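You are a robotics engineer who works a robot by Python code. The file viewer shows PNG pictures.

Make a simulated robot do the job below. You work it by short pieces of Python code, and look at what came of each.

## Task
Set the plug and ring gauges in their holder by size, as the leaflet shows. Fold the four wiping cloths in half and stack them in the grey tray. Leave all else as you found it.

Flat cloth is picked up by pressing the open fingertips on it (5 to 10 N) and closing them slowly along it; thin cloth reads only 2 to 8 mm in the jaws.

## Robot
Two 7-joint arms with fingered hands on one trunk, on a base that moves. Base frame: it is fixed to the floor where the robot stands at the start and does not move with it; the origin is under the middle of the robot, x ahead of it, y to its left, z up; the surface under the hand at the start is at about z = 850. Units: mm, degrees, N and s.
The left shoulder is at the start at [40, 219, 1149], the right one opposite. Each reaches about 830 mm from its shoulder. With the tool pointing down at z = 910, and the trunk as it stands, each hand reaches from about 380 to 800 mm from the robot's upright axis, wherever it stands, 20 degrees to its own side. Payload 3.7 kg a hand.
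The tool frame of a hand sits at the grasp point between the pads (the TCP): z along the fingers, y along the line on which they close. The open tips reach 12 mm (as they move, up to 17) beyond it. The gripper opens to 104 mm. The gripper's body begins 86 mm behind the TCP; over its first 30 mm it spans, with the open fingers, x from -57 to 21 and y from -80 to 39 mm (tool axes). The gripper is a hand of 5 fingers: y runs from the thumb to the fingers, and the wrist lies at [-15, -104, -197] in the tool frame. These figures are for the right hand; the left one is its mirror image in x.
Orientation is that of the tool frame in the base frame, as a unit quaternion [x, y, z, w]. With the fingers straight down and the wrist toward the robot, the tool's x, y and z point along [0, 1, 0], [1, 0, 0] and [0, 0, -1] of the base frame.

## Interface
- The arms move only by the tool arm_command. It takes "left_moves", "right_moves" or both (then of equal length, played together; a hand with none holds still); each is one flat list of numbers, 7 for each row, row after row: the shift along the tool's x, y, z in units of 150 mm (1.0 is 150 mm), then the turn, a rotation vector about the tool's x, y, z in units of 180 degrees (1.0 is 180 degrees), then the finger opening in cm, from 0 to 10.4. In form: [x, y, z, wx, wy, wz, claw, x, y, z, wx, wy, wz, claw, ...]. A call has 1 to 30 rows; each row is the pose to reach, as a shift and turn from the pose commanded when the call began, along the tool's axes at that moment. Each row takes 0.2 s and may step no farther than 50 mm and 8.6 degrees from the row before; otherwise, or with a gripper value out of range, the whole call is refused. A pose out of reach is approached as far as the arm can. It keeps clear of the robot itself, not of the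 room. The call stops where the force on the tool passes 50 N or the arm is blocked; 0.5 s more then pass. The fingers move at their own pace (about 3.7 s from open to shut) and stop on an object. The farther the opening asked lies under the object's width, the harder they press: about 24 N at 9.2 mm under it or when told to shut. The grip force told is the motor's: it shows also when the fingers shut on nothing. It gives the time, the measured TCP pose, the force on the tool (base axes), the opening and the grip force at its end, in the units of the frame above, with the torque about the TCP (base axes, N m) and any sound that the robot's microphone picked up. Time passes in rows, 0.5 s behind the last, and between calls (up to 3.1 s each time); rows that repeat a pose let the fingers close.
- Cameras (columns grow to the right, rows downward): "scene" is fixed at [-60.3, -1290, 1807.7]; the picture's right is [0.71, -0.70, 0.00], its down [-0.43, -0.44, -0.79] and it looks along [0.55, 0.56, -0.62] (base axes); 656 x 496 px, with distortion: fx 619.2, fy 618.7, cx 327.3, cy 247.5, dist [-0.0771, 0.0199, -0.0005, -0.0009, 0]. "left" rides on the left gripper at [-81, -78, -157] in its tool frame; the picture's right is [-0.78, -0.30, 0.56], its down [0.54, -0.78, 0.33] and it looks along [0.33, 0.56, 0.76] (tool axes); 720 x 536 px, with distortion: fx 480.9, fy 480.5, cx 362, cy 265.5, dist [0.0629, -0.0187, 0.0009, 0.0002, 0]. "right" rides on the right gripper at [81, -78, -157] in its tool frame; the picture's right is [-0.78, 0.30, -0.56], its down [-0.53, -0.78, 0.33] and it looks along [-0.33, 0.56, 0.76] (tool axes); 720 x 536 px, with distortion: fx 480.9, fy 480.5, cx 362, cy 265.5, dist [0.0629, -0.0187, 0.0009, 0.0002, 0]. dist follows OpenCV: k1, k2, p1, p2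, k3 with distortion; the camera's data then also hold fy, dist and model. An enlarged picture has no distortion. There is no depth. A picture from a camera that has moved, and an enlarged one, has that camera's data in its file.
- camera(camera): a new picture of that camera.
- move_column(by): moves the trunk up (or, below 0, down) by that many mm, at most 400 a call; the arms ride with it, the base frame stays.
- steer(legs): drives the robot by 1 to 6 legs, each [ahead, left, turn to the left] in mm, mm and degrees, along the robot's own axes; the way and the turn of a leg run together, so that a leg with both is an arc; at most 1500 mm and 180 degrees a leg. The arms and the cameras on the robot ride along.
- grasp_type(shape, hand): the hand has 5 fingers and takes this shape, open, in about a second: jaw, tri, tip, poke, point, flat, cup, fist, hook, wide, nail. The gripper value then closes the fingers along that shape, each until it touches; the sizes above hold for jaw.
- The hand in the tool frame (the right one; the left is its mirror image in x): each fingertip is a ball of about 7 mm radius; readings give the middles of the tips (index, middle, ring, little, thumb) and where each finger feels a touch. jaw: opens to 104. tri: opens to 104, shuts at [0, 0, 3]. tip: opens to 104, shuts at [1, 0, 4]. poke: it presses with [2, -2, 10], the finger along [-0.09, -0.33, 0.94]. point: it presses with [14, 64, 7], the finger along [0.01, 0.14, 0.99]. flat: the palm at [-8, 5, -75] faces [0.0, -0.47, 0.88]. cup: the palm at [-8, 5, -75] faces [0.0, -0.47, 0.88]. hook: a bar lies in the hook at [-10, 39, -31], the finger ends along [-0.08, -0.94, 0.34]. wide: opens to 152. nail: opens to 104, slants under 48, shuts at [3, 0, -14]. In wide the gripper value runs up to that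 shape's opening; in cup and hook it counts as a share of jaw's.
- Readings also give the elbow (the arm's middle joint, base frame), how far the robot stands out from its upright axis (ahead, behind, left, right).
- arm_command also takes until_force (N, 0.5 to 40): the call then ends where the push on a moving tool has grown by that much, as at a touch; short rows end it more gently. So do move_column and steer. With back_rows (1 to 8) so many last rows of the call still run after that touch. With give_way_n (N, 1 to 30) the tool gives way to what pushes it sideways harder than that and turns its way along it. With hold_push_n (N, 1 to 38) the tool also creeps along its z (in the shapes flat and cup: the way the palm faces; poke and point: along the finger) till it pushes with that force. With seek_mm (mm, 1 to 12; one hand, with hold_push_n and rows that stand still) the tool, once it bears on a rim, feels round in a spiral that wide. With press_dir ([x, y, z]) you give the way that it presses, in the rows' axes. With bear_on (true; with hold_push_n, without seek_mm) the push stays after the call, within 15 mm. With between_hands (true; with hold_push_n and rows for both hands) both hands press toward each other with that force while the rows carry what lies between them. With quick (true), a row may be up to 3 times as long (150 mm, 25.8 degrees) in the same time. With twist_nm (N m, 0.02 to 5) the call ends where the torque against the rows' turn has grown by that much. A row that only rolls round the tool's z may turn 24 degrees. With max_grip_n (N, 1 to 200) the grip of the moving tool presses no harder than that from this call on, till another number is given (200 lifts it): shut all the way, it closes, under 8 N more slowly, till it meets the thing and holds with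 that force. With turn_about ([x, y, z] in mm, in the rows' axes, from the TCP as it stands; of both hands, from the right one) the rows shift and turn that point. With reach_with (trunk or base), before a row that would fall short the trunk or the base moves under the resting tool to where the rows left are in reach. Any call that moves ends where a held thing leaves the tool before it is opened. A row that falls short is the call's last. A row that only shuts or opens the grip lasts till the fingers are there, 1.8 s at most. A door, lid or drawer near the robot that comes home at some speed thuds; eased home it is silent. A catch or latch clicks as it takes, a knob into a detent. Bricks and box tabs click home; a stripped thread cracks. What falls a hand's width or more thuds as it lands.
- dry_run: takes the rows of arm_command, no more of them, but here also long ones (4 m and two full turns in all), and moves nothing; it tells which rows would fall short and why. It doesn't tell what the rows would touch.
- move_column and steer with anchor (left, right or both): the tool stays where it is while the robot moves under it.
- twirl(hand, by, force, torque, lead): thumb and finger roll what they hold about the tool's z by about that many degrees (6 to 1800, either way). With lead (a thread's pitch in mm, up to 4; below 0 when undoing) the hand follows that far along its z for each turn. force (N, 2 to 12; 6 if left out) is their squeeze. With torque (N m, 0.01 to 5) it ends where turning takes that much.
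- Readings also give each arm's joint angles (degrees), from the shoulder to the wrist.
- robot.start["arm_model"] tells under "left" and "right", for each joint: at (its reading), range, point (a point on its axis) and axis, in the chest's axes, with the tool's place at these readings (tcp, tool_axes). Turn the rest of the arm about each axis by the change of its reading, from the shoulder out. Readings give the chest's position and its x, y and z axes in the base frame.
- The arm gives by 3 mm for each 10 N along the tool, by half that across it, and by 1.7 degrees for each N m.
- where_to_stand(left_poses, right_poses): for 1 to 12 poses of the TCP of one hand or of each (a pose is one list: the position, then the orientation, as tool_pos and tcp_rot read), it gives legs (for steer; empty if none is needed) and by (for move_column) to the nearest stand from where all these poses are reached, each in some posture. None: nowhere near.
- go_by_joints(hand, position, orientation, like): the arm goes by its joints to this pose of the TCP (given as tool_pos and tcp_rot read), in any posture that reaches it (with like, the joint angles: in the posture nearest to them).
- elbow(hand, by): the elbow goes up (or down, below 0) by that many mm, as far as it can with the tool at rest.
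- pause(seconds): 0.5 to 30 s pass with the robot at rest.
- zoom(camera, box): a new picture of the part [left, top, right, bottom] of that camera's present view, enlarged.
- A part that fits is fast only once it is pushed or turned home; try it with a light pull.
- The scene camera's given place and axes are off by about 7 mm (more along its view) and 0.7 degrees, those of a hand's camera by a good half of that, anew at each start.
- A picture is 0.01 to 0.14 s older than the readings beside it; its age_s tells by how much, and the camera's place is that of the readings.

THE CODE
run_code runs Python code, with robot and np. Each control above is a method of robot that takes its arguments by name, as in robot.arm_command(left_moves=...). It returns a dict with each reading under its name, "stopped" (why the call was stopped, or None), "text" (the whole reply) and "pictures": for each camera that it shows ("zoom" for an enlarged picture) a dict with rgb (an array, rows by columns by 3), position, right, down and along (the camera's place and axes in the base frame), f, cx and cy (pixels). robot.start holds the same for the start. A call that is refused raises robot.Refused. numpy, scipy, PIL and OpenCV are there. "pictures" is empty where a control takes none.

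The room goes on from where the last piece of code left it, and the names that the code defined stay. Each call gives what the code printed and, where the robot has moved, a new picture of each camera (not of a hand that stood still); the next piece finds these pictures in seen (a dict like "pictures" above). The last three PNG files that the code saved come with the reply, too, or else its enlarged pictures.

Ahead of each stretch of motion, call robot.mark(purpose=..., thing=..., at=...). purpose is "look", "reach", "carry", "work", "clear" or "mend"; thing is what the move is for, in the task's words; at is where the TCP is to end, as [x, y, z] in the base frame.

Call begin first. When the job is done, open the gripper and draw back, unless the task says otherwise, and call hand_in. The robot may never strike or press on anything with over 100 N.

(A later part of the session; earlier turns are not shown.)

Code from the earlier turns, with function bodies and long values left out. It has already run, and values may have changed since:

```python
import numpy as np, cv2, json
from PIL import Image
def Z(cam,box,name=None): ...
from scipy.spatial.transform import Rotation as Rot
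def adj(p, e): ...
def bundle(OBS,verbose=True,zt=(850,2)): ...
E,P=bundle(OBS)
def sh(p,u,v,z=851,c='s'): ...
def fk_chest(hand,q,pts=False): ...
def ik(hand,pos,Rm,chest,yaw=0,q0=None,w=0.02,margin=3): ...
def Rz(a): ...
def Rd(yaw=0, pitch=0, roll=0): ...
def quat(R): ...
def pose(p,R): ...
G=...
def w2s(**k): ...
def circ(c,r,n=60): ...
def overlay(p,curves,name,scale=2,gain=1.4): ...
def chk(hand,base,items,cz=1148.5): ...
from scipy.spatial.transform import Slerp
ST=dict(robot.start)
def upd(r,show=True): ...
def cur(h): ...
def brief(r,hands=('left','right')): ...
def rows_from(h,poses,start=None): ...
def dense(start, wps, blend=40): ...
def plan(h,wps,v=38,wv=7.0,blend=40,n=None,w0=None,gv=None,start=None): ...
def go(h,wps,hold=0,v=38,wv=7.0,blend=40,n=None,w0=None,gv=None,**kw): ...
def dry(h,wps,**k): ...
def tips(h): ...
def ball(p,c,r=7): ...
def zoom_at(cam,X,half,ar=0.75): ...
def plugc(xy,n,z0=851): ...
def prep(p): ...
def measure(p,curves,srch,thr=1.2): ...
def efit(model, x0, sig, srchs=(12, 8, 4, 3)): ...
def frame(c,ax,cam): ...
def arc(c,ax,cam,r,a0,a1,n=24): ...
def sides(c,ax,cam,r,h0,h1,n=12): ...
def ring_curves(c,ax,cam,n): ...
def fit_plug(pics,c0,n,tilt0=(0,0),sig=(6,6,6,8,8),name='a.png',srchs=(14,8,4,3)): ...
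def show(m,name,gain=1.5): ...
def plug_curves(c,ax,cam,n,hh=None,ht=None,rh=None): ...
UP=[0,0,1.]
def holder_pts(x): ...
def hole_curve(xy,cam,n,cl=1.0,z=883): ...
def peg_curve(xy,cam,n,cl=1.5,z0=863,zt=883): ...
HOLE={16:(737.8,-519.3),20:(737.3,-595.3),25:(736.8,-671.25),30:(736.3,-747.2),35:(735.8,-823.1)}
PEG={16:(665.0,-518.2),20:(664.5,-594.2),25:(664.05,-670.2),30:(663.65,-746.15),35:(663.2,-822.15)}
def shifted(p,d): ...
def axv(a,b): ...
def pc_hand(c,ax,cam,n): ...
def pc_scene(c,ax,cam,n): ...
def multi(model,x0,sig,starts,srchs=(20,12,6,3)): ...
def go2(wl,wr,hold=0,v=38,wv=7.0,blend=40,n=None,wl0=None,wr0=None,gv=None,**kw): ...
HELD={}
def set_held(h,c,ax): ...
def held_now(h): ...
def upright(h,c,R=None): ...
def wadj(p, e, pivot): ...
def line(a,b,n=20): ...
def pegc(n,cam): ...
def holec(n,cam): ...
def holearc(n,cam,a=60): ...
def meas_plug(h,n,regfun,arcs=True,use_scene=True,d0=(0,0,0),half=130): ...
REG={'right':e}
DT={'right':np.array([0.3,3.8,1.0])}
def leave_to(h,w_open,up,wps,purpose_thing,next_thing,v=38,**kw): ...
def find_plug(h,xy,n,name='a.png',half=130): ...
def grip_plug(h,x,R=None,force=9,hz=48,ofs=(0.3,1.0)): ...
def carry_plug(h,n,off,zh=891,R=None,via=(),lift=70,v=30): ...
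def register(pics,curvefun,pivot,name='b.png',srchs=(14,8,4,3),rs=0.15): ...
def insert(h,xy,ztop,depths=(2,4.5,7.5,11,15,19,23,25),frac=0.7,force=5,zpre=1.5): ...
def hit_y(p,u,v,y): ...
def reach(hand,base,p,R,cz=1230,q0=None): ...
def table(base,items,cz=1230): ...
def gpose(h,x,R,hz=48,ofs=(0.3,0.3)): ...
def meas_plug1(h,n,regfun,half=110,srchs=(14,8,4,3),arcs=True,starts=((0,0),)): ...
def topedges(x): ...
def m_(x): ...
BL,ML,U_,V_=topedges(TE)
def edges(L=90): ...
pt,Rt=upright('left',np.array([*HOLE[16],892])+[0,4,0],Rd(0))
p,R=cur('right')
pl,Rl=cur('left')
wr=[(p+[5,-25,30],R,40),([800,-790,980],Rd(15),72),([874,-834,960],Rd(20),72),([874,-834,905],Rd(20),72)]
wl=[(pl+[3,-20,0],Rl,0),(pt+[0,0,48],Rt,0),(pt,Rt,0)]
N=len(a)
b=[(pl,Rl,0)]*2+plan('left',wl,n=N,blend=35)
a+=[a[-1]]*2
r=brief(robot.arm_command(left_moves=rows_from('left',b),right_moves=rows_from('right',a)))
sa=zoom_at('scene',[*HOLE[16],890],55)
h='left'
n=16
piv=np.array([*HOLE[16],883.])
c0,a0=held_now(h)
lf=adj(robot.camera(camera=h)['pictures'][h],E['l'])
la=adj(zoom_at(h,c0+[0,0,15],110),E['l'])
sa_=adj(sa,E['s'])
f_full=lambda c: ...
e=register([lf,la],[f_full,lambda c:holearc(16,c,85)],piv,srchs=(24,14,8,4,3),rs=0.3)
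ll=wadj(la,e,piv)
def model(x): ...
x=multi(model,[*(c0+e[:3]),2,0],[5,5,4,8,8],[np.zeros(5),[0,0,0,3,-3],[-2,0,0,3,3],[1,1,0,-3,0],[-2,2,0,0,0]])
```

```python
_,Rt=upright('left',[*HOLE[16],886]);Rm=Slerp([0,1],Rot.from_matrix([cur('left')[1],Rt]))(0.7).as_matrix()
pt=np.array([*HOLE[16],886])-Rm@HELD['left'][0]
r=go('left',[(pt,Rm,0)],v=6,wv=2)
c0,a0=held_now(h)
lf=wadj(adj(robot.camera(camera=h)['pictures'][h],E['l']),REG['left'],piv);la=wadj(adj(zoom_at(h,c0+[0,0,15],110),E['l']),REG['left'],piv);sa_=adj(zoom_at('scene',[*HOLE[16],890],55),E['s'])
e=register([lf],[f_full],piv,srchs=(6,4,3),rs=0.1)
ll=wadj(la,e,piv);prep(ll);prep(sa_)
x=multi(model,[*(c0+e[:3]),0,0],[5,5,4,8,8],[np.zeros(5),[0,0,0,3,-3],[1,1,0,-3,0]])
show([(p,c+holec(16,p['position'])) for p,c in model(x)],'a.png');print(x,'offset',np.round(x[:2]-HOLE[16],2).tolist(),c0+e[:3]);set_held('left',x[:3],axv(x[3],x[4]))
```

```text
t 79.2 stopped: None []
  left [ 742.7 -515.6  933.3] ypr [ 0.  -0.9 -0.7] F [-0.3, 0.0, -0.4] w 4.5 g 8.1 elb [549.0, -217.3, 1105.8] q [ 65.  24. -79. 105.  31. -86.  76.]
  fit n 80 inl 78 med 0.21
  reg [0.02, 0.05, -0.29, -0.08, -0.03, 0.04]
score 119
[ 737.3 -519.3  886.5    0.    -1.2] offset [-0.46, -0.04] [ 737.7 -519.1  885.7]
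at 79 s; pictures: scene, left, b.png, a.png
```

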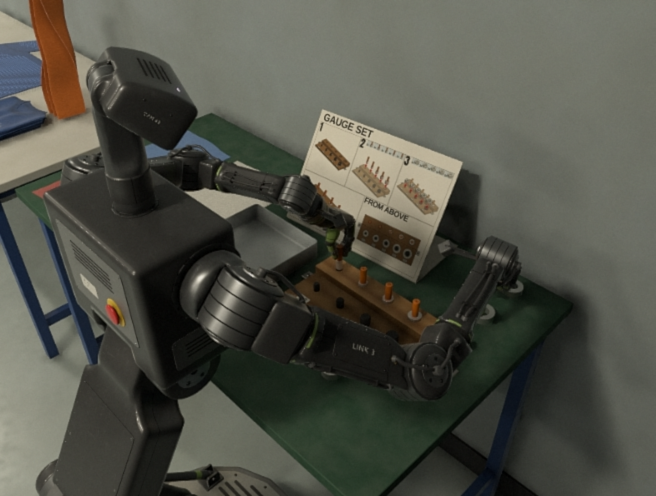

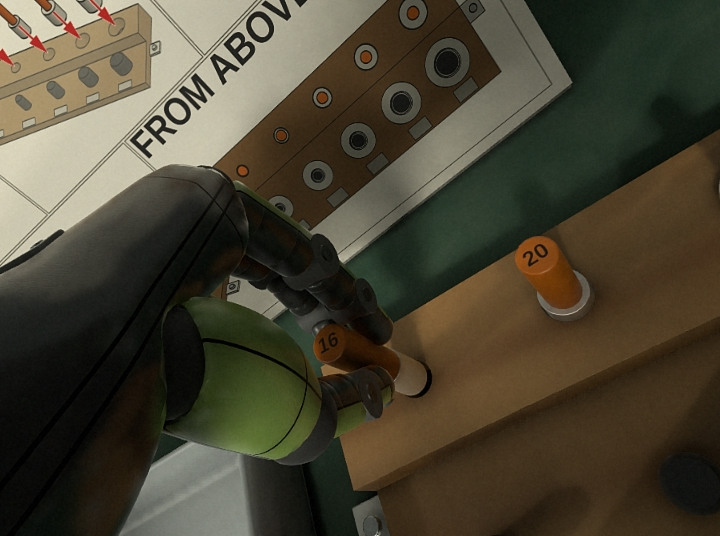

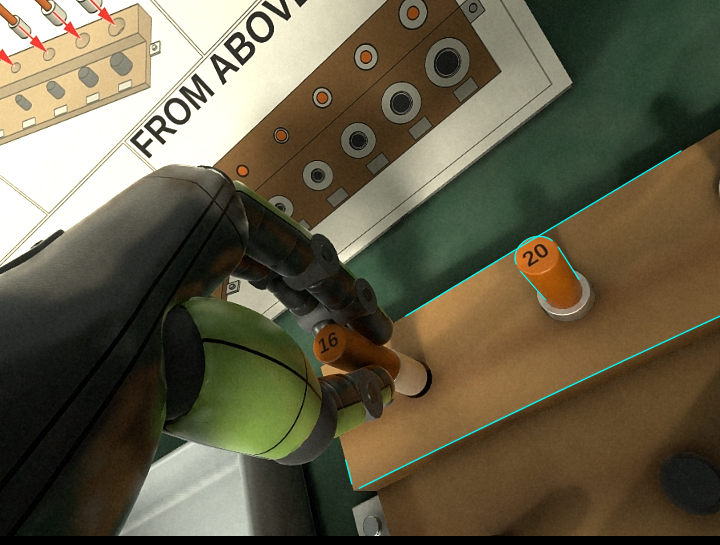

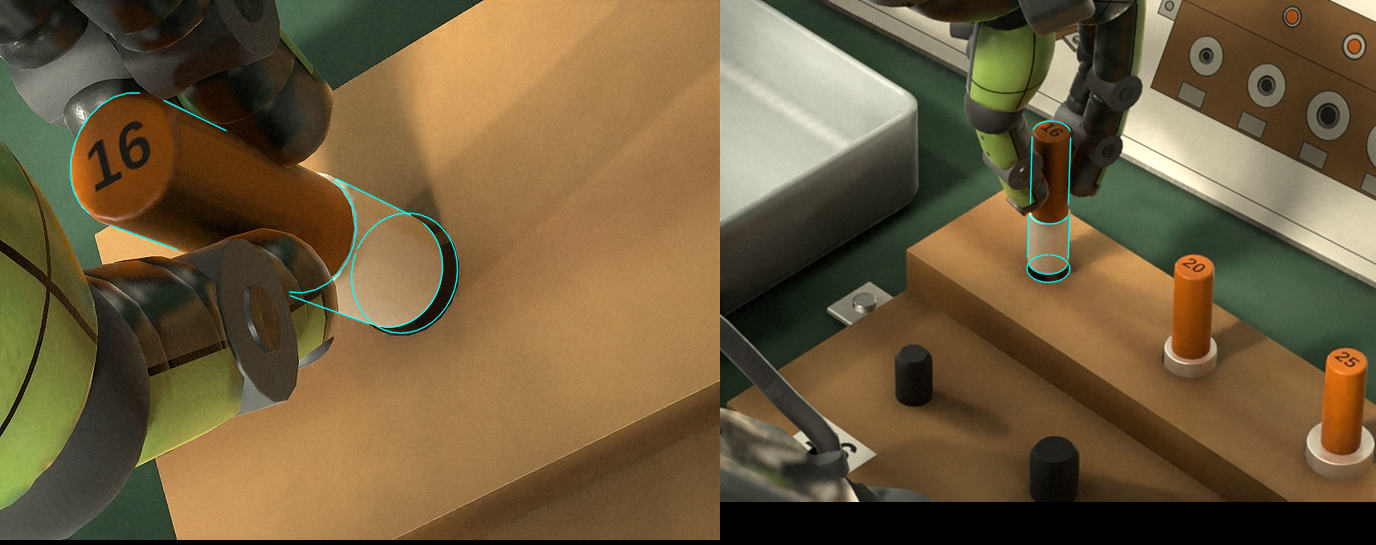

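```python
p,R=cur('left');p=p+[0.4,0,0]
r=brief(robot.arm_command(left_moves=rows_from('left',[(p-[0,0,d],R,0) for d in(1.5,4,6.5,9.5,13,17,21,24.5,26.5)]),until_force=5),('left',))
print(held_now('left')[0])
sa=zoom_at('scene',[*HOLE[16],890],55)
```

```text
t 81.8 stopped: stopped in row 9 (left hand): the force on the tool changed by as much as was asked; the commanded pose now lies on the row's line, as far along as the tool got []
  left [ 743.5 -515.5  909.5] ypr [ 0.  -1.2 -0.9] F [-0.5, 0.4, 0.5] w 5.6 g 8.3 elb [543.0, -216.9, 1093.7] q [ 62.  24. -80. 103.  28. -84.  77.]
[ 738.4 -519.4  862.7]
at 82 s; pictures: scene, left, 171_zoom.png
```

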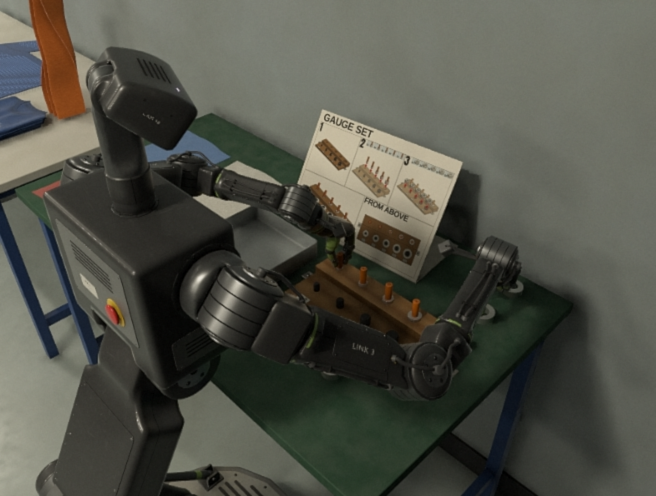

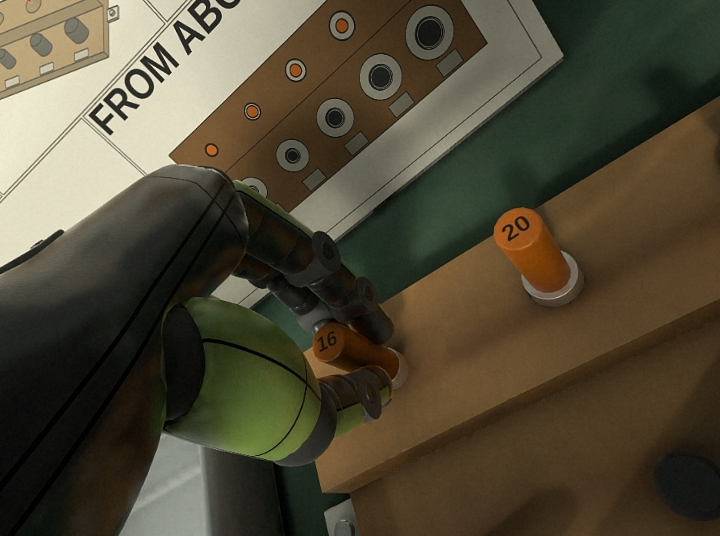

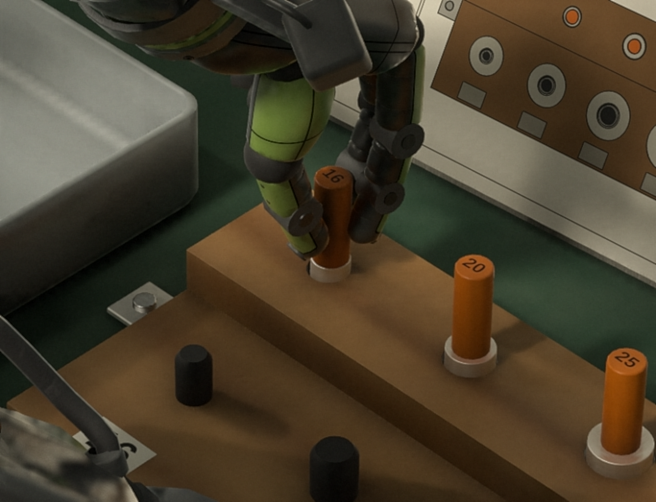

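```python
p,R=cur('left')
robot.mark(purpose='clear',thing='plug gauge 16',at=[690,-250,1020])
ps=[(p,R,34)]+plan('left',[(p+[0,0,70],R,34),([690,-250,1020],Rd(0),60)],v=34,w0=34,blend=25)
brief(robot.arm_command(left_moves=rows_from('left',ps)),('left',))
def find_ring(h,xy,n,name='a.png',half=140,z0=849):
    p=adj(zoom_at(h,[*xy,860],half),E[h[0]]);prep(p)
    def model(x): return [(p,ring_curves(x[:3],UP,p['position'],n))]
    x=multi(model,[*xy,z0],[6,6,3],[np.zeros(3),[4,0,0],[-4,0,0],[0,4,0],[0,-4,0],[4,-4,0],[-4,4,0]])
    show(model(x),name);p0,R=cur(h);print('ring at',x,'in tool',R.T@(x-p0)-DT[h]);return x
x=find_ring('right',np.array(G['r30'])+[5.5,-0.5],30)
print(ST['right_fingertips'])
sa=Z('scene',[300,230,470,360],'b.png')
```

```text
t 85.7 stopped: None []
  left [ 689.3 -248.2 1020.2] ypr [-0.  -0.1  0.1] F [0.3, 0.4, 0.1] w 59.6 g 0.1 elb [374.0, -29.1, 1193.0] q [ 65.  74. -64. 125.  57. -71.  52.]
score 105
ring at [ 878.4 -831.3  847.5] in tool [-0.5  1.1 56.8]
[[9.2, 42.3, 4.3], [-8.9, 42.0, 3.9], [-24.8, -6.4, -54.7], [-35.7, -8.6, -62.0], [-1.7, -44.3, 2.1]]
at 86 s; pictures: scene, left, a.png, b.png
```

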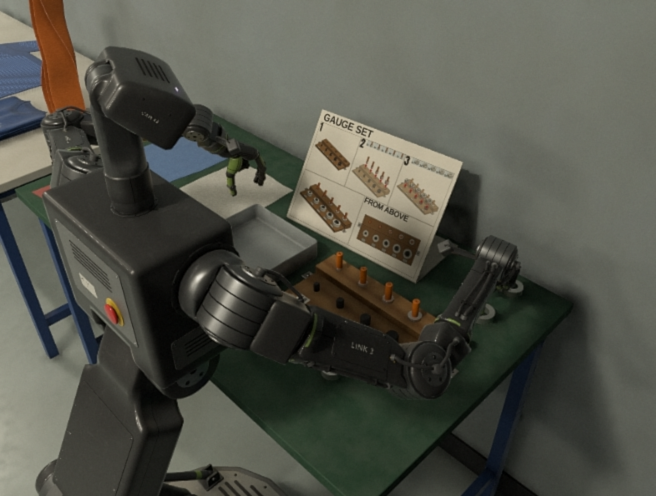

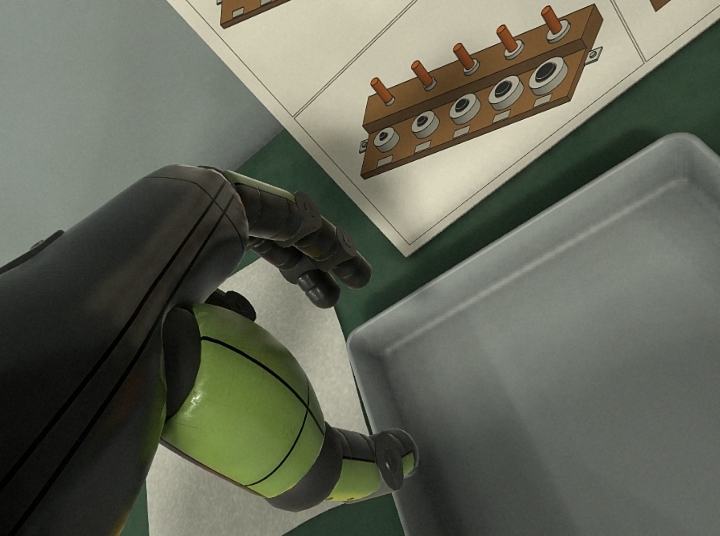

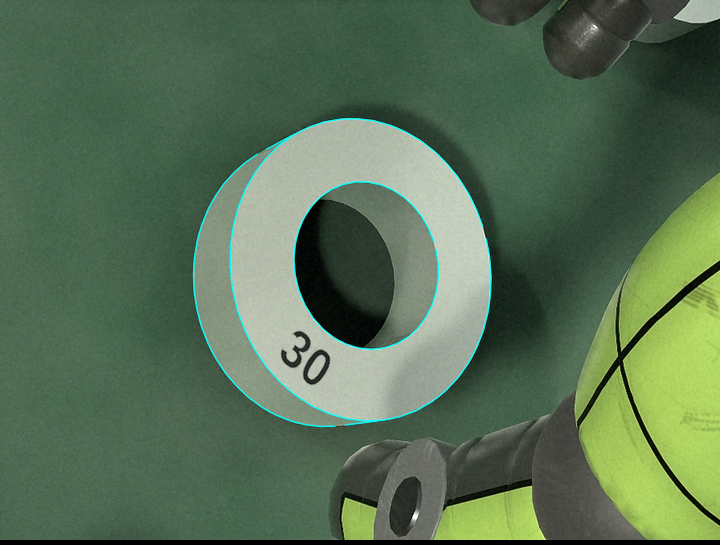

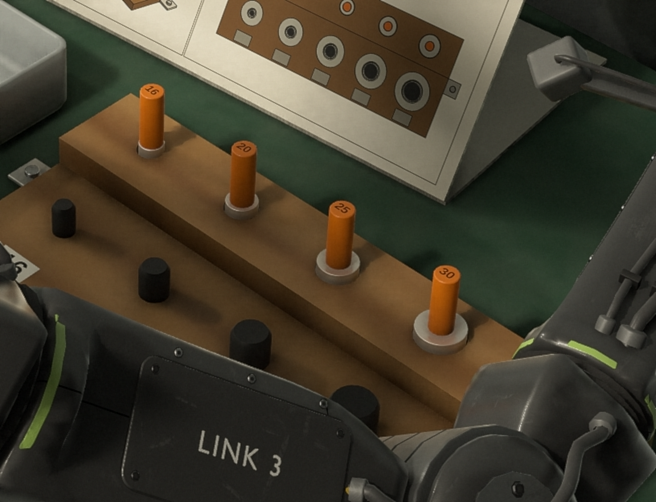

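```python
def grip_ring(h,x,n,R,force=12,hz=14.0):
    t=np.array(x[:3])+[0,0,hz]-R@np.array([DT[h][0]-0.3,DT[h][1]-0.5,0])
    robot.mark(purpose='reach',thing='ring gauge %d'%n,at=t.tolist())
    w=n+24+14
    ps=plan(h,[(t+[0,0,20],R,w+2),(t,R,w)],v=15,w0=ST[h+'_width'])+[(t,R,0)]*2
    r=brief(robot.arm_command(**{h+'_moves':rows_from(h,ps)},max_grip_n=force),(h,))
    print(t,ST[h+'_fingertips'],r.get(h+'_touch'))
    set_held(h,x[:3],UP);return r
r=grip_ring('right',x,30,Rd(20))
```

```text
t 89.4 stopped: None []
  right [ 875.  -833.   862.4] ypr [20.1  0.1 -0.1] F [0.9, -0.1, 2.5] w 44.2 g 11.6 elb [488.8, -915.9, 1041.9] q [ 45.  30. -29.  63.  48. -60. -13.]
[ 875.3 -832.4  861.5] [[9.3, 28.4, 3.6], [-7.9, 27.4, 4.5], [-24.9, -7.1, -62.0], [-36.4, -8.0, -67.5], [0.0, -33.9, 3.0]] [[9.6, 24.1, 4.8], [-7.6, 24.2, 5.2], None, None, [0.0, -29.5, 3.1]]
at 89 s; pictures: scene, right
```

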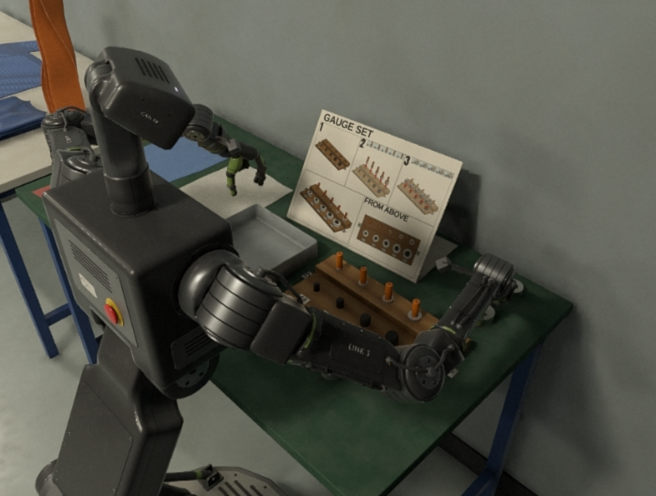

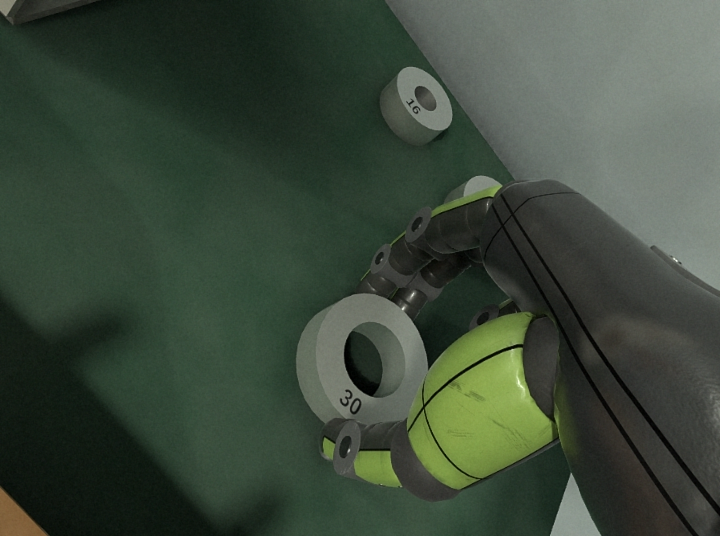

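```python
import glob
def loadpic(fn):
    im=Image.open(fn);return im,im.info
im,info=loadpic('094_zoom.png');print(info)
print(sorted(glob.glob('*.png'))[-12:])
```

```text
Traceback (most recent call last):
  File "code51", line 5, in <module>
    im,info=loadpic('094_zoom.png');print(info)
            ~~~~~~~^^^^^^^^^^^^^^^^
  File "code51", line 4, in loadpic
    im=Image.open(fn);return im,im.info
FileNotFoundError: [Errno 2] No such file or directory: '094_zoom.png'
at 89 s; pictures: none, as the robot has not moved
```

```python
import os;print(os.getcwd(),os.listdir('.')[:20])
zz=adj(zoom_at('scene',[*HOLE[30],888],55),E['s'])
tcp=np.array([736.3,-747.2,907.5])+[-5,0.4,3.5]+Rd(0)@DT['right'];Rr=Rd(0,1.9)
for n,(u,v) in dict(PIP=(471,177),DIP=(426,173),MCPtop=(515,85),PIPfront=(489,180),low=(428,192)).items():
    print(n,[(Rr.T@(hit_y(zz,u,v,tcp[1]+d)-tcp)).round(0).tolist() for d in(-42,-48,-54)])
```

```text
/workdir/runs/start0 ['now.json', '.link', '.new', 'a.png', '.mark', 'c.png', '.shown', 'printed.txt', 'pics', 'b.png']
PIP [[-42.0, 22.0, -28.0], [-48.0, 13.0, -39.0], [-54.0, 3.0, -50.0]]
DIP [[-42.0, -6.0, -50.0], [-48.0, -15.0, -60.0], [-54.0, -24.0, -71.0]]
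MCPtop [[-42.0, 43.0, -58.0], [-48.0, 33.0, -68.0], [-54.0, 24.0, -79.0]]
PIPfront [[-42.0, 34.0, -19.0], [-48.0, 24.0, -29.0], [-54.0, 15.0, -40.0]]
low [[-42.0, -4.0, -39.0], [-48.0, -13.0, -50.0], [-54.0, -22.0, -60.0]]
at 89 s; pictures: 181_zoom.png
```

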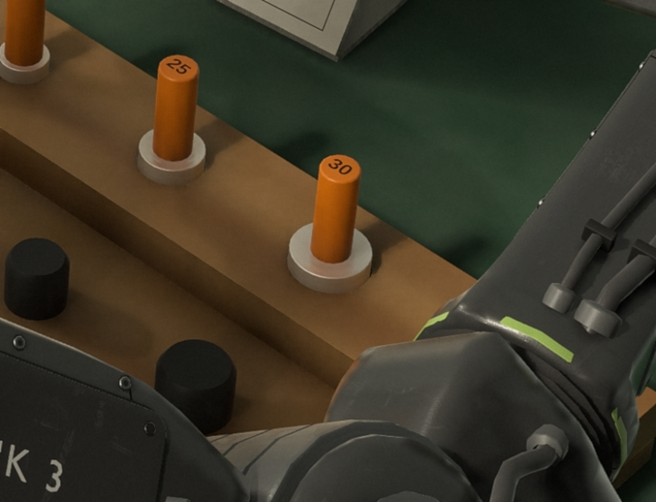

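```python
def carry_ring(h,n,off,R,via,zh=890,v=30,blend=35):
    pt,Rt=upright(h,np.array([*PEG[n],zh])+off,R)
    robot.mark(purpose='carry',thing='ring gauge %d'%n,at=(pt-[0,0,zh-863]).tolist())
    wps=list(via)+[(pt+[0,0,62],Rt,0),(pt,Rt,0)]
    d=robot.dry_run(**{h+'_moves':rows_from(h,plan(h,wps+[(pt-[0,0,28],Rt,0)],v=45))})['text'];print(d.split('\n')[0]);assert d.startswith('every row')
    r=go(h,wps,v=v,blend=blend);print(ST[h+'_fingertips'],r.get(h+'_touch'))
p,R=cur('right')
carry_ring('right',30,np.array([6.6,-0.9,-3.6]),Rd(50),[(p+[0,0,108],R,0),([735,-772,975],Rd(45),0)])
ra=zoom_at('right',held_now('right')[0],150);sa=zoom_at('scene',[*PEG[30],890],55)
```

```text
every row is in reach
t 93.5 stopped: None []
  right [ 668.9 -750.8  900. ] ypr [49.9  0.1  0.1] F [0.5, 0.3, -1.8] w 44.0 g 12.4 elb [372.0, -993.0, 1025.0] q [ 20.  47. -24. 114.  62. -71. -14.]
[[8.4, 28.2, 4.6], [-7.9, 27.4, 4.5], [-24.7, -4.0, -64.2], [-36.8, -5.7, -71.1], [1.8, -34.1, 3.3]] [[7.7, 22.5, 3.8], [-6.0, 22.9, 4.0], None, None, [0.7, -28.8, 3.1]]
at 94 s; pictures: scene, right, 185_zoom.png, 187_zoom.png
```

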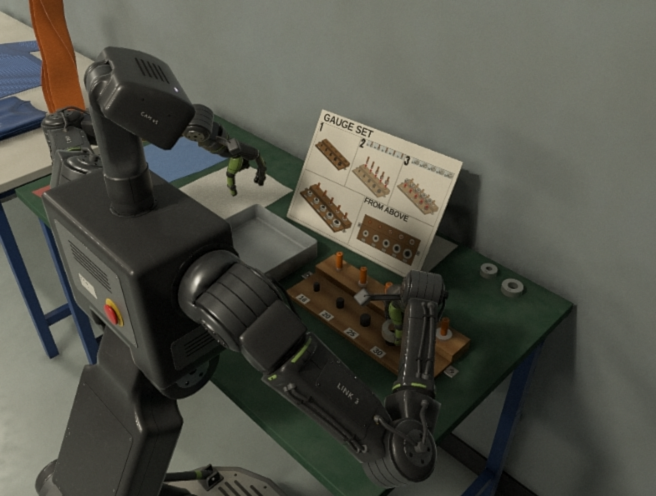

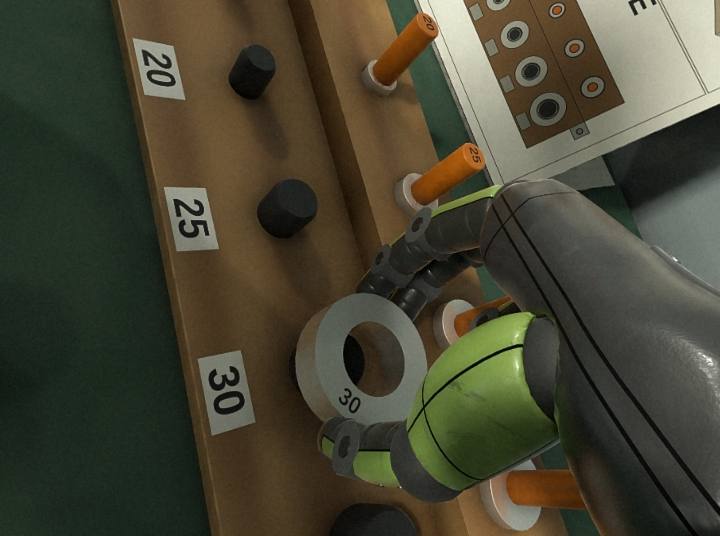

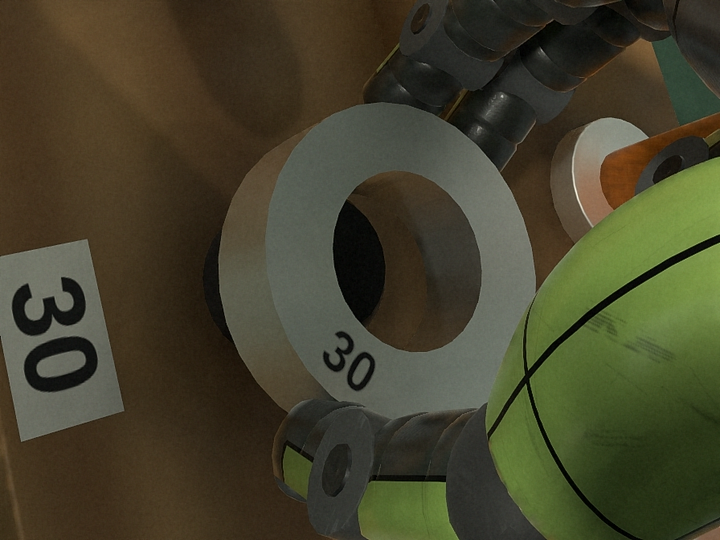

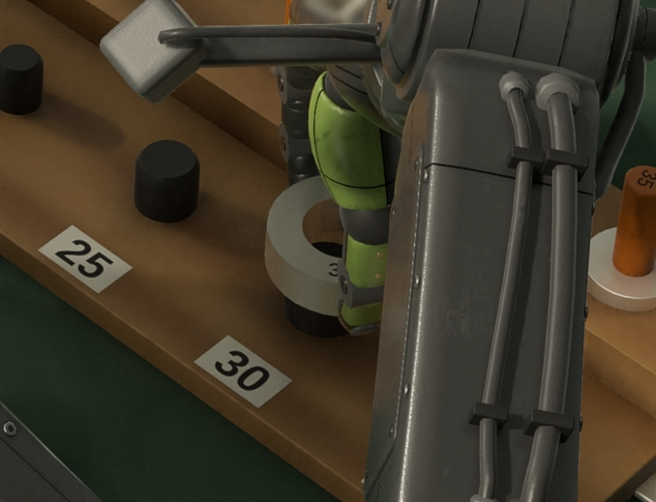

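```python
PEG={n:(v[0]-0.75,v[1]-0.6) for n,v in PEG.items()}
def pegc(n,cam): return peg_curve(PEG[n],cam,n,1.8,863,884)
def meas_ring(h,n,regfun,half=150,scene=False):
    c0,a0=held_now(h);e0=REG.get(h,np.zeros(6)).copy();e0[3:]=0
    piv=np.array([*PEG[n],883.])
    rf=wadj(adj(robot.camera(camera=h)['pictures'][h],E[h[0]]),e0,piv);ra_=wadj(adj(zoom_at(h,c0+[0,0,5],half),E[h[0]]),e0,piv)
    e=register([rf],[regfun],piv,srchs=(20,12,6,3),rs=0.25)
    REG[h]=e0+e
    rr_=wadj(ra_,e,piv);prep(rr_)
    def model(x): return [(rr_,ring_curves(x[:3],axv(x[3],x[4]),rr_['position'],n))]
    t0=np.degrees(np.arctan(a0[:2]/a0[2]));c1=c0+REG[h][:3]
    x=multi(model,[*c1,*t0],[5,5,1,5,5],[np.zeros(5),[0,0,0,3,-3],[-2,-2,0,0,0],[2,2,0,-3,0],[2,-2,0,0,0]])
    sa_=adj(zoom_at('scene',piv,55),E['s'])
    show([(p,ring_curves(x[:3],axv(x[3],x[4]),p['position'],n)+pegc(n,p['position'])) for p in(rr_,sa_)],'a.png');print('ring',x,'offset',np.round(x[:2]-PEG[n],2).tolist(),'expected',c1,'REG',REG[h])
    set_held(h,x[:3],axv(x[3],x[4]));return x
def plugtop(n,cam): return plug_curves([*HOLE[n],863],UP,cam,n)[3:6]
x=meas_ring('right',30,lambda c:pegc(20,c)+pegc(25,c)+pegc(35,c)+plugtop(20,c)+plugtop(25,c))
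```

```text
fit n 167 inl 161 med 0.28
  reg [2.38, -4.0, -0.75, 0.16, 0.26, 0.05]
score 87
ring [ 665.8 -750.9  887.8    0.8    0.3] offset [2.86, -4.14] expected [ 666.7 -750.7  888. ] REG [-4.2 -3.1  2.9  0.2  0.3  0. ]
at 94 s; pictures: b.png, a.png
```

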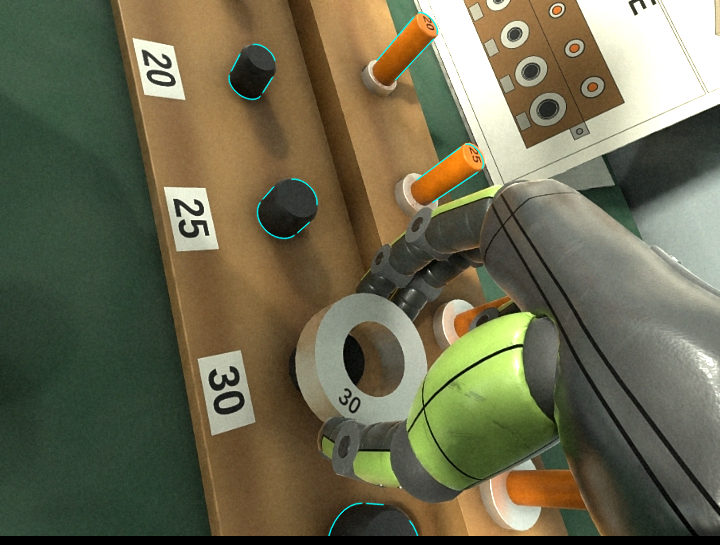

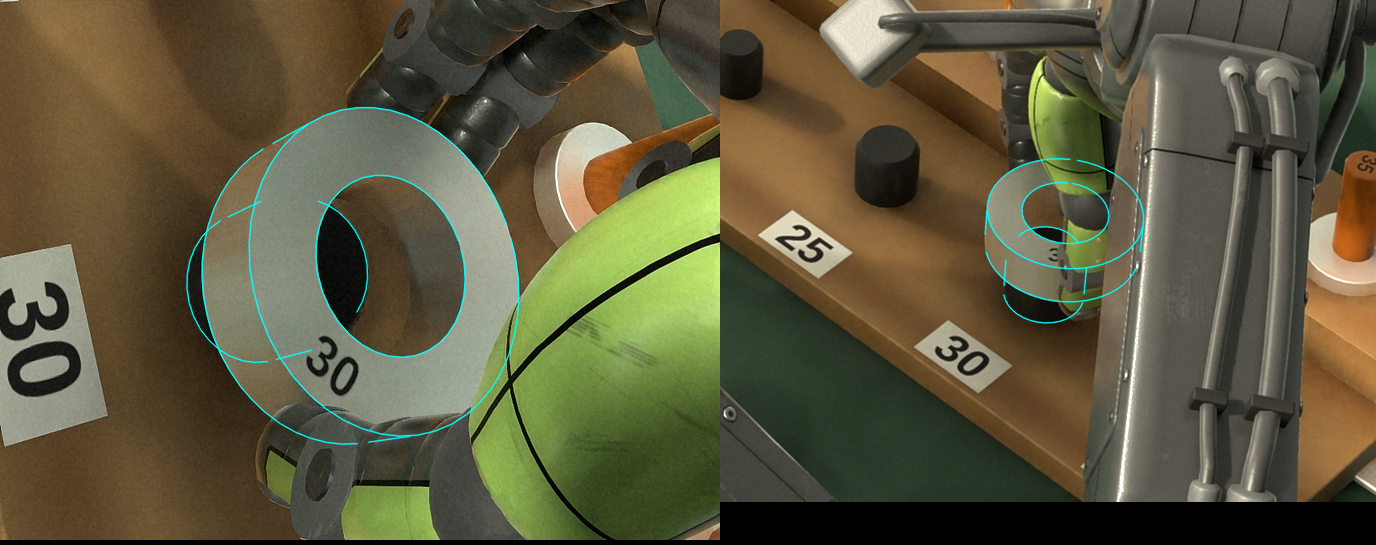

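```python
sa=insert('right',PEG[30],884,depths=(2,4.5,7.5,11,15,19,22,23.5),force=5,frac=0.5)
```

```text
t 96.2 stopped: None []
  right [ 665.7 -747.2  874.7] ypr [49.9 -0.3 -0.4] F [-1.5, -0.2, -1.1] w 44.0 g 11.2 elb [362.1, -990.0, 1017.1] q [ 17.  46. -25. 113.  59. -67. -16.]
foot [ 662.7 -747.3  862.5] [[8.4, 28.2, 4.6], [-7.9, 27.4, 4.5], [-24.7, -4.0, -64.2], [-36.8, -5.7, -71.1], [1.8, -34.1, 3.3]] [[8.9, 23.0, 4.1], [-5.6, 23.0, 3.9], None, None, [0.6, -29.5, 3.1]]
at 96 s; pictures: scene, right, 196_zoom.png
```

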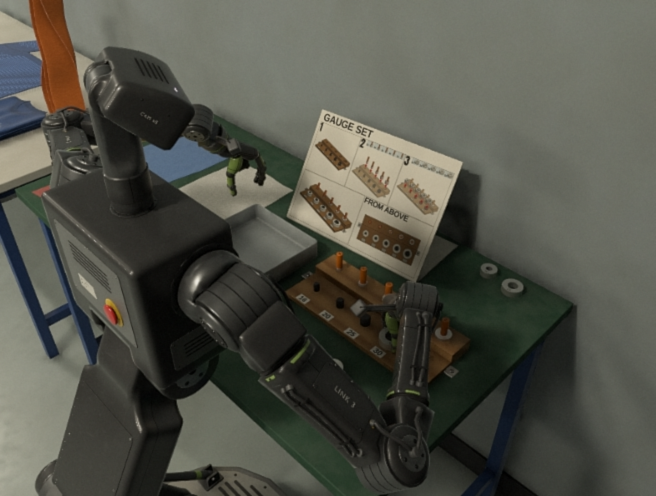

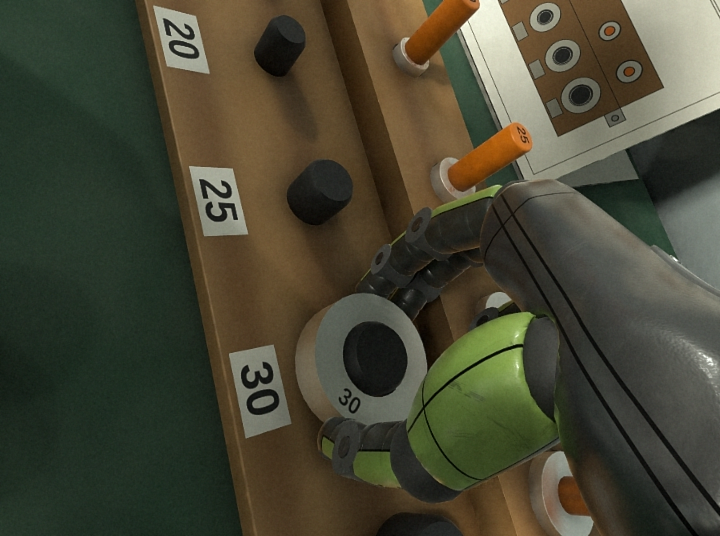

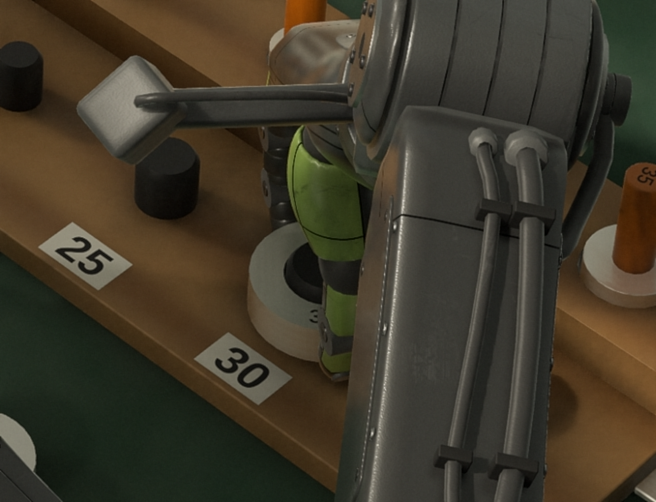

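```python
def release_ring(h,n,wps,v=34,up=95):
    p,R=cur(h);w=n+24+4
    robot.mark(purpose='clear',thing='ring gauge %d'%n,at=(p+[0,0,up]).tolist())
    p1=p+R@[0,-2.2,0]
    ps=[(p,R,w-8),(p1,R,w),(p1,R,w),(p1+[0,0,8],R,w),(p1+[0,0,24],R,w)]
    brief(robot.arm_command(**{h+'_moves':rows_from(h,ps)}),(h,))
    return p1,R,w
p,R=cur('right');p1=p+R@[0,-2.2,0]
robot.mark(purpose='clear',thing='ring gauge 30',at=[900,-838,970])
ps=[(p1,R,58),(p1,R,58)]+plan('right',[(p1+[0,0,100],R,58),([780,-800,978],Rd(30),64),([900,-838,970],Rd(12),66)],v=34,w0=58,blend=30,start=(p1,R))
brief(robot.arm_command(right_moves=rows_from('right',ps)),('right',))
robot.mark(purpose='reach',thing='ring gauge 25',at=[995,-835,862])
bx,by,bh=ST['robot x, y, heading'];print(bx,by,bh)
r=brief(robot.steer(legs=[[10,-14,17]],anchor='right'));print(r['robot x, y, heading'],r['chest position'])
```

```text
t 100.0 stopped: None []
  right [ 899.8 -837.8  969.2] ypr [12.1 -0.1  0.2] F [-0.6, 0.0, -0.1] w 66.4 g 0.1 elb [520.1, -918.0, 1084.0] q [ 55.  30. -29.  66.  44. -72.  -1.]
239.4 -544.1 0.2
t 103.0 stopped: None []
  left [ 591.9 -141.4 1020.5] ypr [17.2 -0.1  0.1] F [0.1, 0.0, 0.1] w 59.6 g 0.1 elb [226.0, -25.0, 1193.0] q [ 65.  74. -64. 125.  57. -71.  52.]
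  right [ 900.4 -835.6  968.3] ypr [12.6  0.1  0.1] F [-0.5, -0.8, -0.4] w 66.4 g 0.1 elb [537.0, -971.0, 1079.1] q [ 30.  55. -12.  89.  51. -73.  11.]
[251.1, -560.3, 17.6] [252.6, -561.4, 1228.4]
at 103 s; pictures: scene, right, left
```

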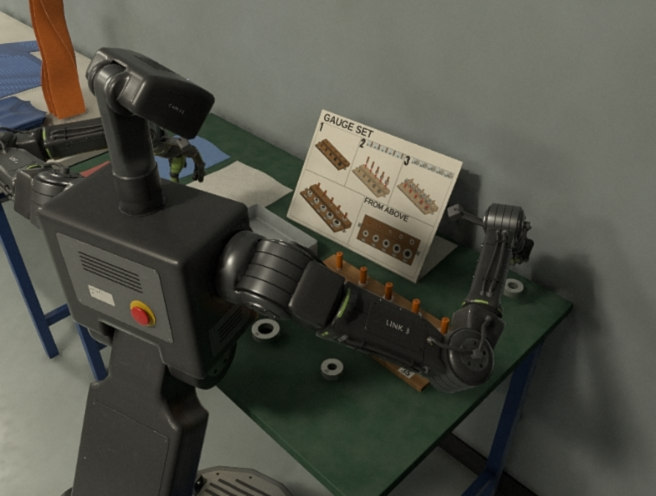

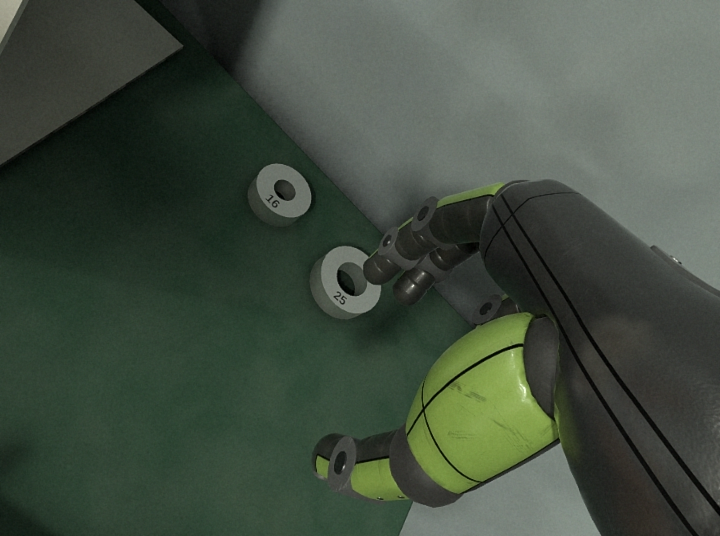

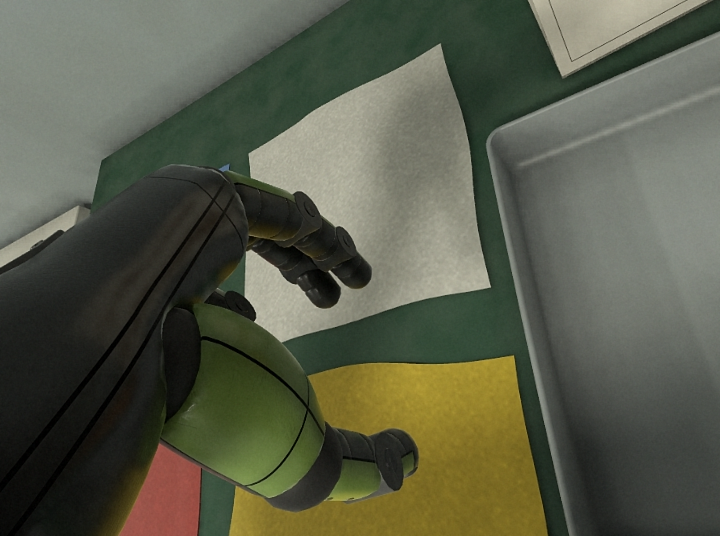

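```python
x16=find_ring('right',np.array(G['r16'])+[5,0],16,'a.png',half=90)
x25=find_ring('right',np.array(G['r25'])+[5,0],25,'b.png',half=90)
pe=adj(Z('right',[130,0,450,240],'c.png'),E['r'])
def m_(x): return [(pe,[line([x[0],-620,x16[2]],[x[1],-820,x16[2]],30)])]
xe=efit(m_,[1066,1064],[20,20],(25,12,6,3));print(xe);show(m_(xe),'c.png',gain=2)
print('leaflet back foot',sh(seen['right'],184,46,x16[2],'r'))
```

```text
score 108
ring at [1015.2 -759.8  848.2] in tool [ 48.5 124.9 119. ]
score 98
ring at [1001.8 -834.3  848.1] in tool [-21.3  95.6 119. ]
  fit n 30 inl 26 med 0.60
[1068.3 1069.2]
leaflet back foot [1055.4 -642.5  848.2]
at 103 s; pictures: a.png, b.png, c.png
```

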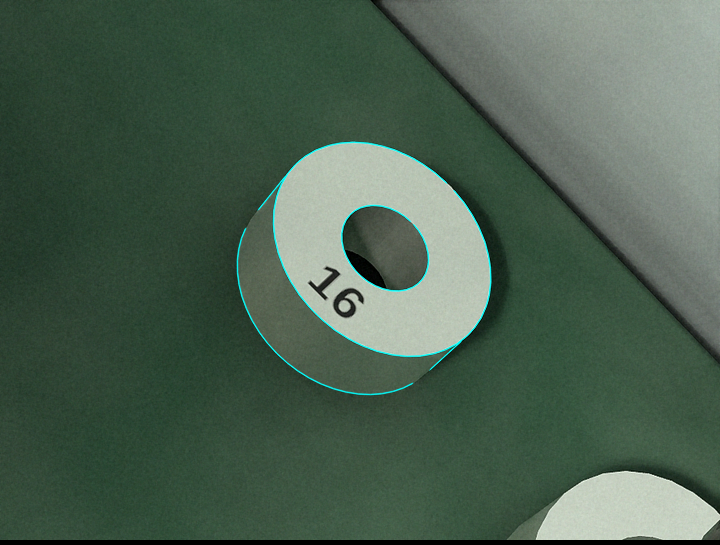

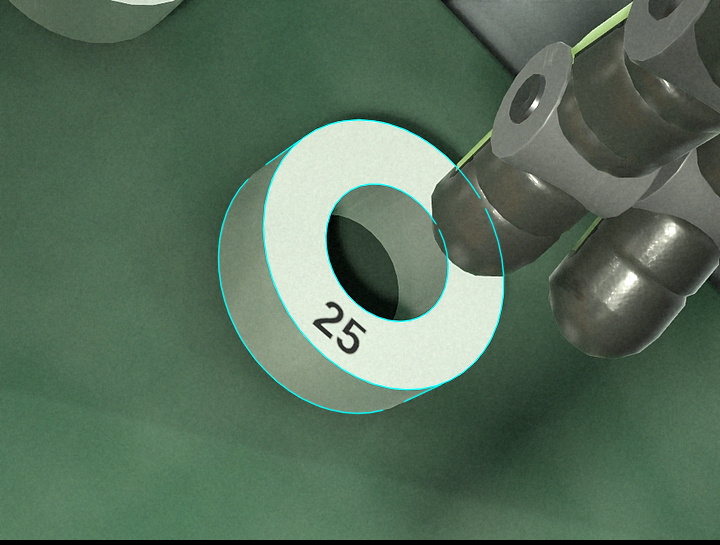

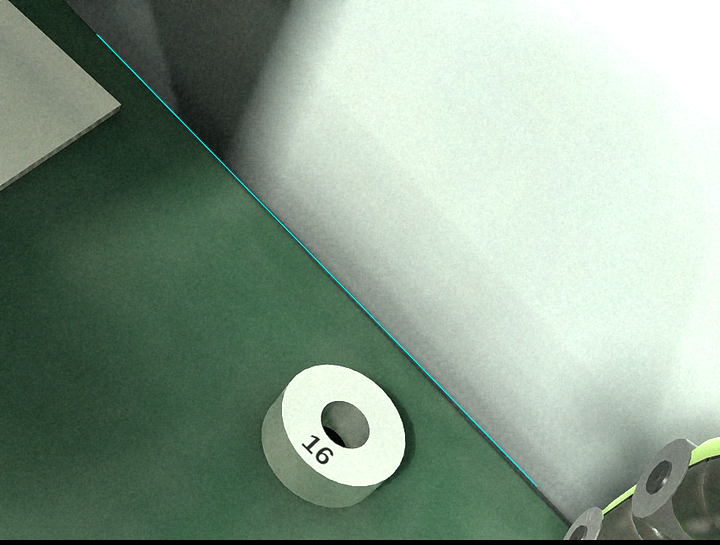

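```python
def Ry(a): return Rot.from_euler('y',a,degrees=True).as_matrix()
def ringpose(x,R,hz): return np.array(x[:3])+[0,0,hz]-R@np.array([DT['right'][0]-0.3,DT['right'][1]-0.5,0])
R25=Ry(-4)@Rd(32);R16=Ry(-6)@Rd(42)
print(R25[:,2],R16[:,2])
for x,R in((x25,R25),(x16,R16),(x16,Ry(-7)@Rd(35))):
    t=ringpose(x,R,14.7);print(t);dry('right',[(t+[0,0,50],R,60),(t,R,60)])
    q,e,el=reach('right',(249,-561,17.6),t,R,1228);print(q.round(0),e)
```

```text
[ 0.1  0.  -1. ] [ 0.1  0.  -1. ]
[ 999.  -836.1  862.6]
7 every row is in reach
right fingertips at the last pose, as now bent (base frame): [[1028.0, -806.0, 861.0], [1038.0, -821.0, 862.0], [1002.0, -860.0, 919.0], [1007.0, -870.0, 926.0], [964.0, -857.0, 858.0]]
[ 51.  34.  -7.  33.  54. -57. -48.] 0.03731482556619517
[1012.8 -762.   862.6]
8 every row is in reach
right fingertips at the last pose, as now bent (base frame): [[1037.0, -727.0, 862.0], [1049.0, -741.0, 863.0], [1018.0, -784.0, 919.0], [1024.0, -793.0, 927.0], [983.0, -788.0, 857.0]]
[ 57.  27.  -8.  26.  53. -56. -58.] 0.059847291376206944
[1012.5 -761.7  862.6]
7 every row is in reach
right fingertips at the last pose, as now bent (base frame): [[1040.0, -730.0, 863.0], [1051.0, -745.0, 864.0], [1014.0, -785.0, 919.0], [1019.0, -795.0, 927.0], [980.0, -784.0, 856.0]]
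[ 51.  29. -12.  37.  52. -53. -44.] 0.031518059718896096
at 103 s; pictures: scene
```

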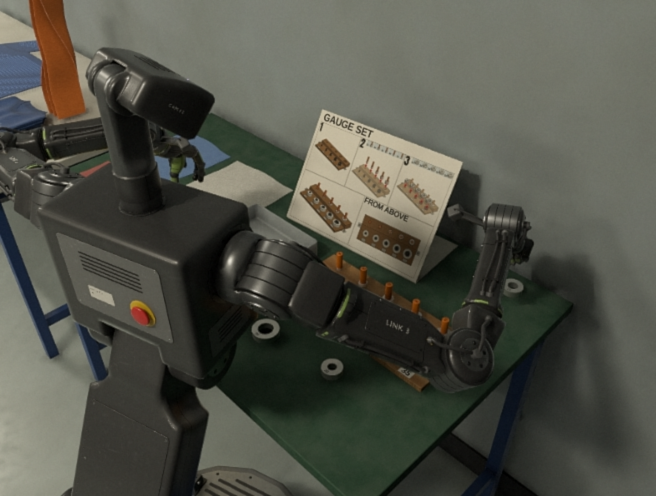

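```python
t=ringpose(x25,R25,14.7)
r=go('right',[(t+[-12,0,75],R25,64),(t+[-4,0,38],R25,64)],v=26,w0=66)
x25=find_ring('right',x25[:2],25,'a.png',half=130,z0=848)
sa=zoom_at('scene',[1000,-834,900],55)
```

```text
t 105.4 stopped: None []
  right [ 995.  -835.2  901.7] ypr [32.1 -3.6 -2.5] F [-0.4, -0.4, -0.2] w 65.0 g 0.1 elb [604.1, -893.9, 1086.1] q [ 50.  41. -18.  46.  62. -59. -37.]
score 104
ring at [ 999.8 -831.   847.4] in tool [ 3.1 -0.9 53.5]
at 105 s; pictures: scene, right, a.png
```

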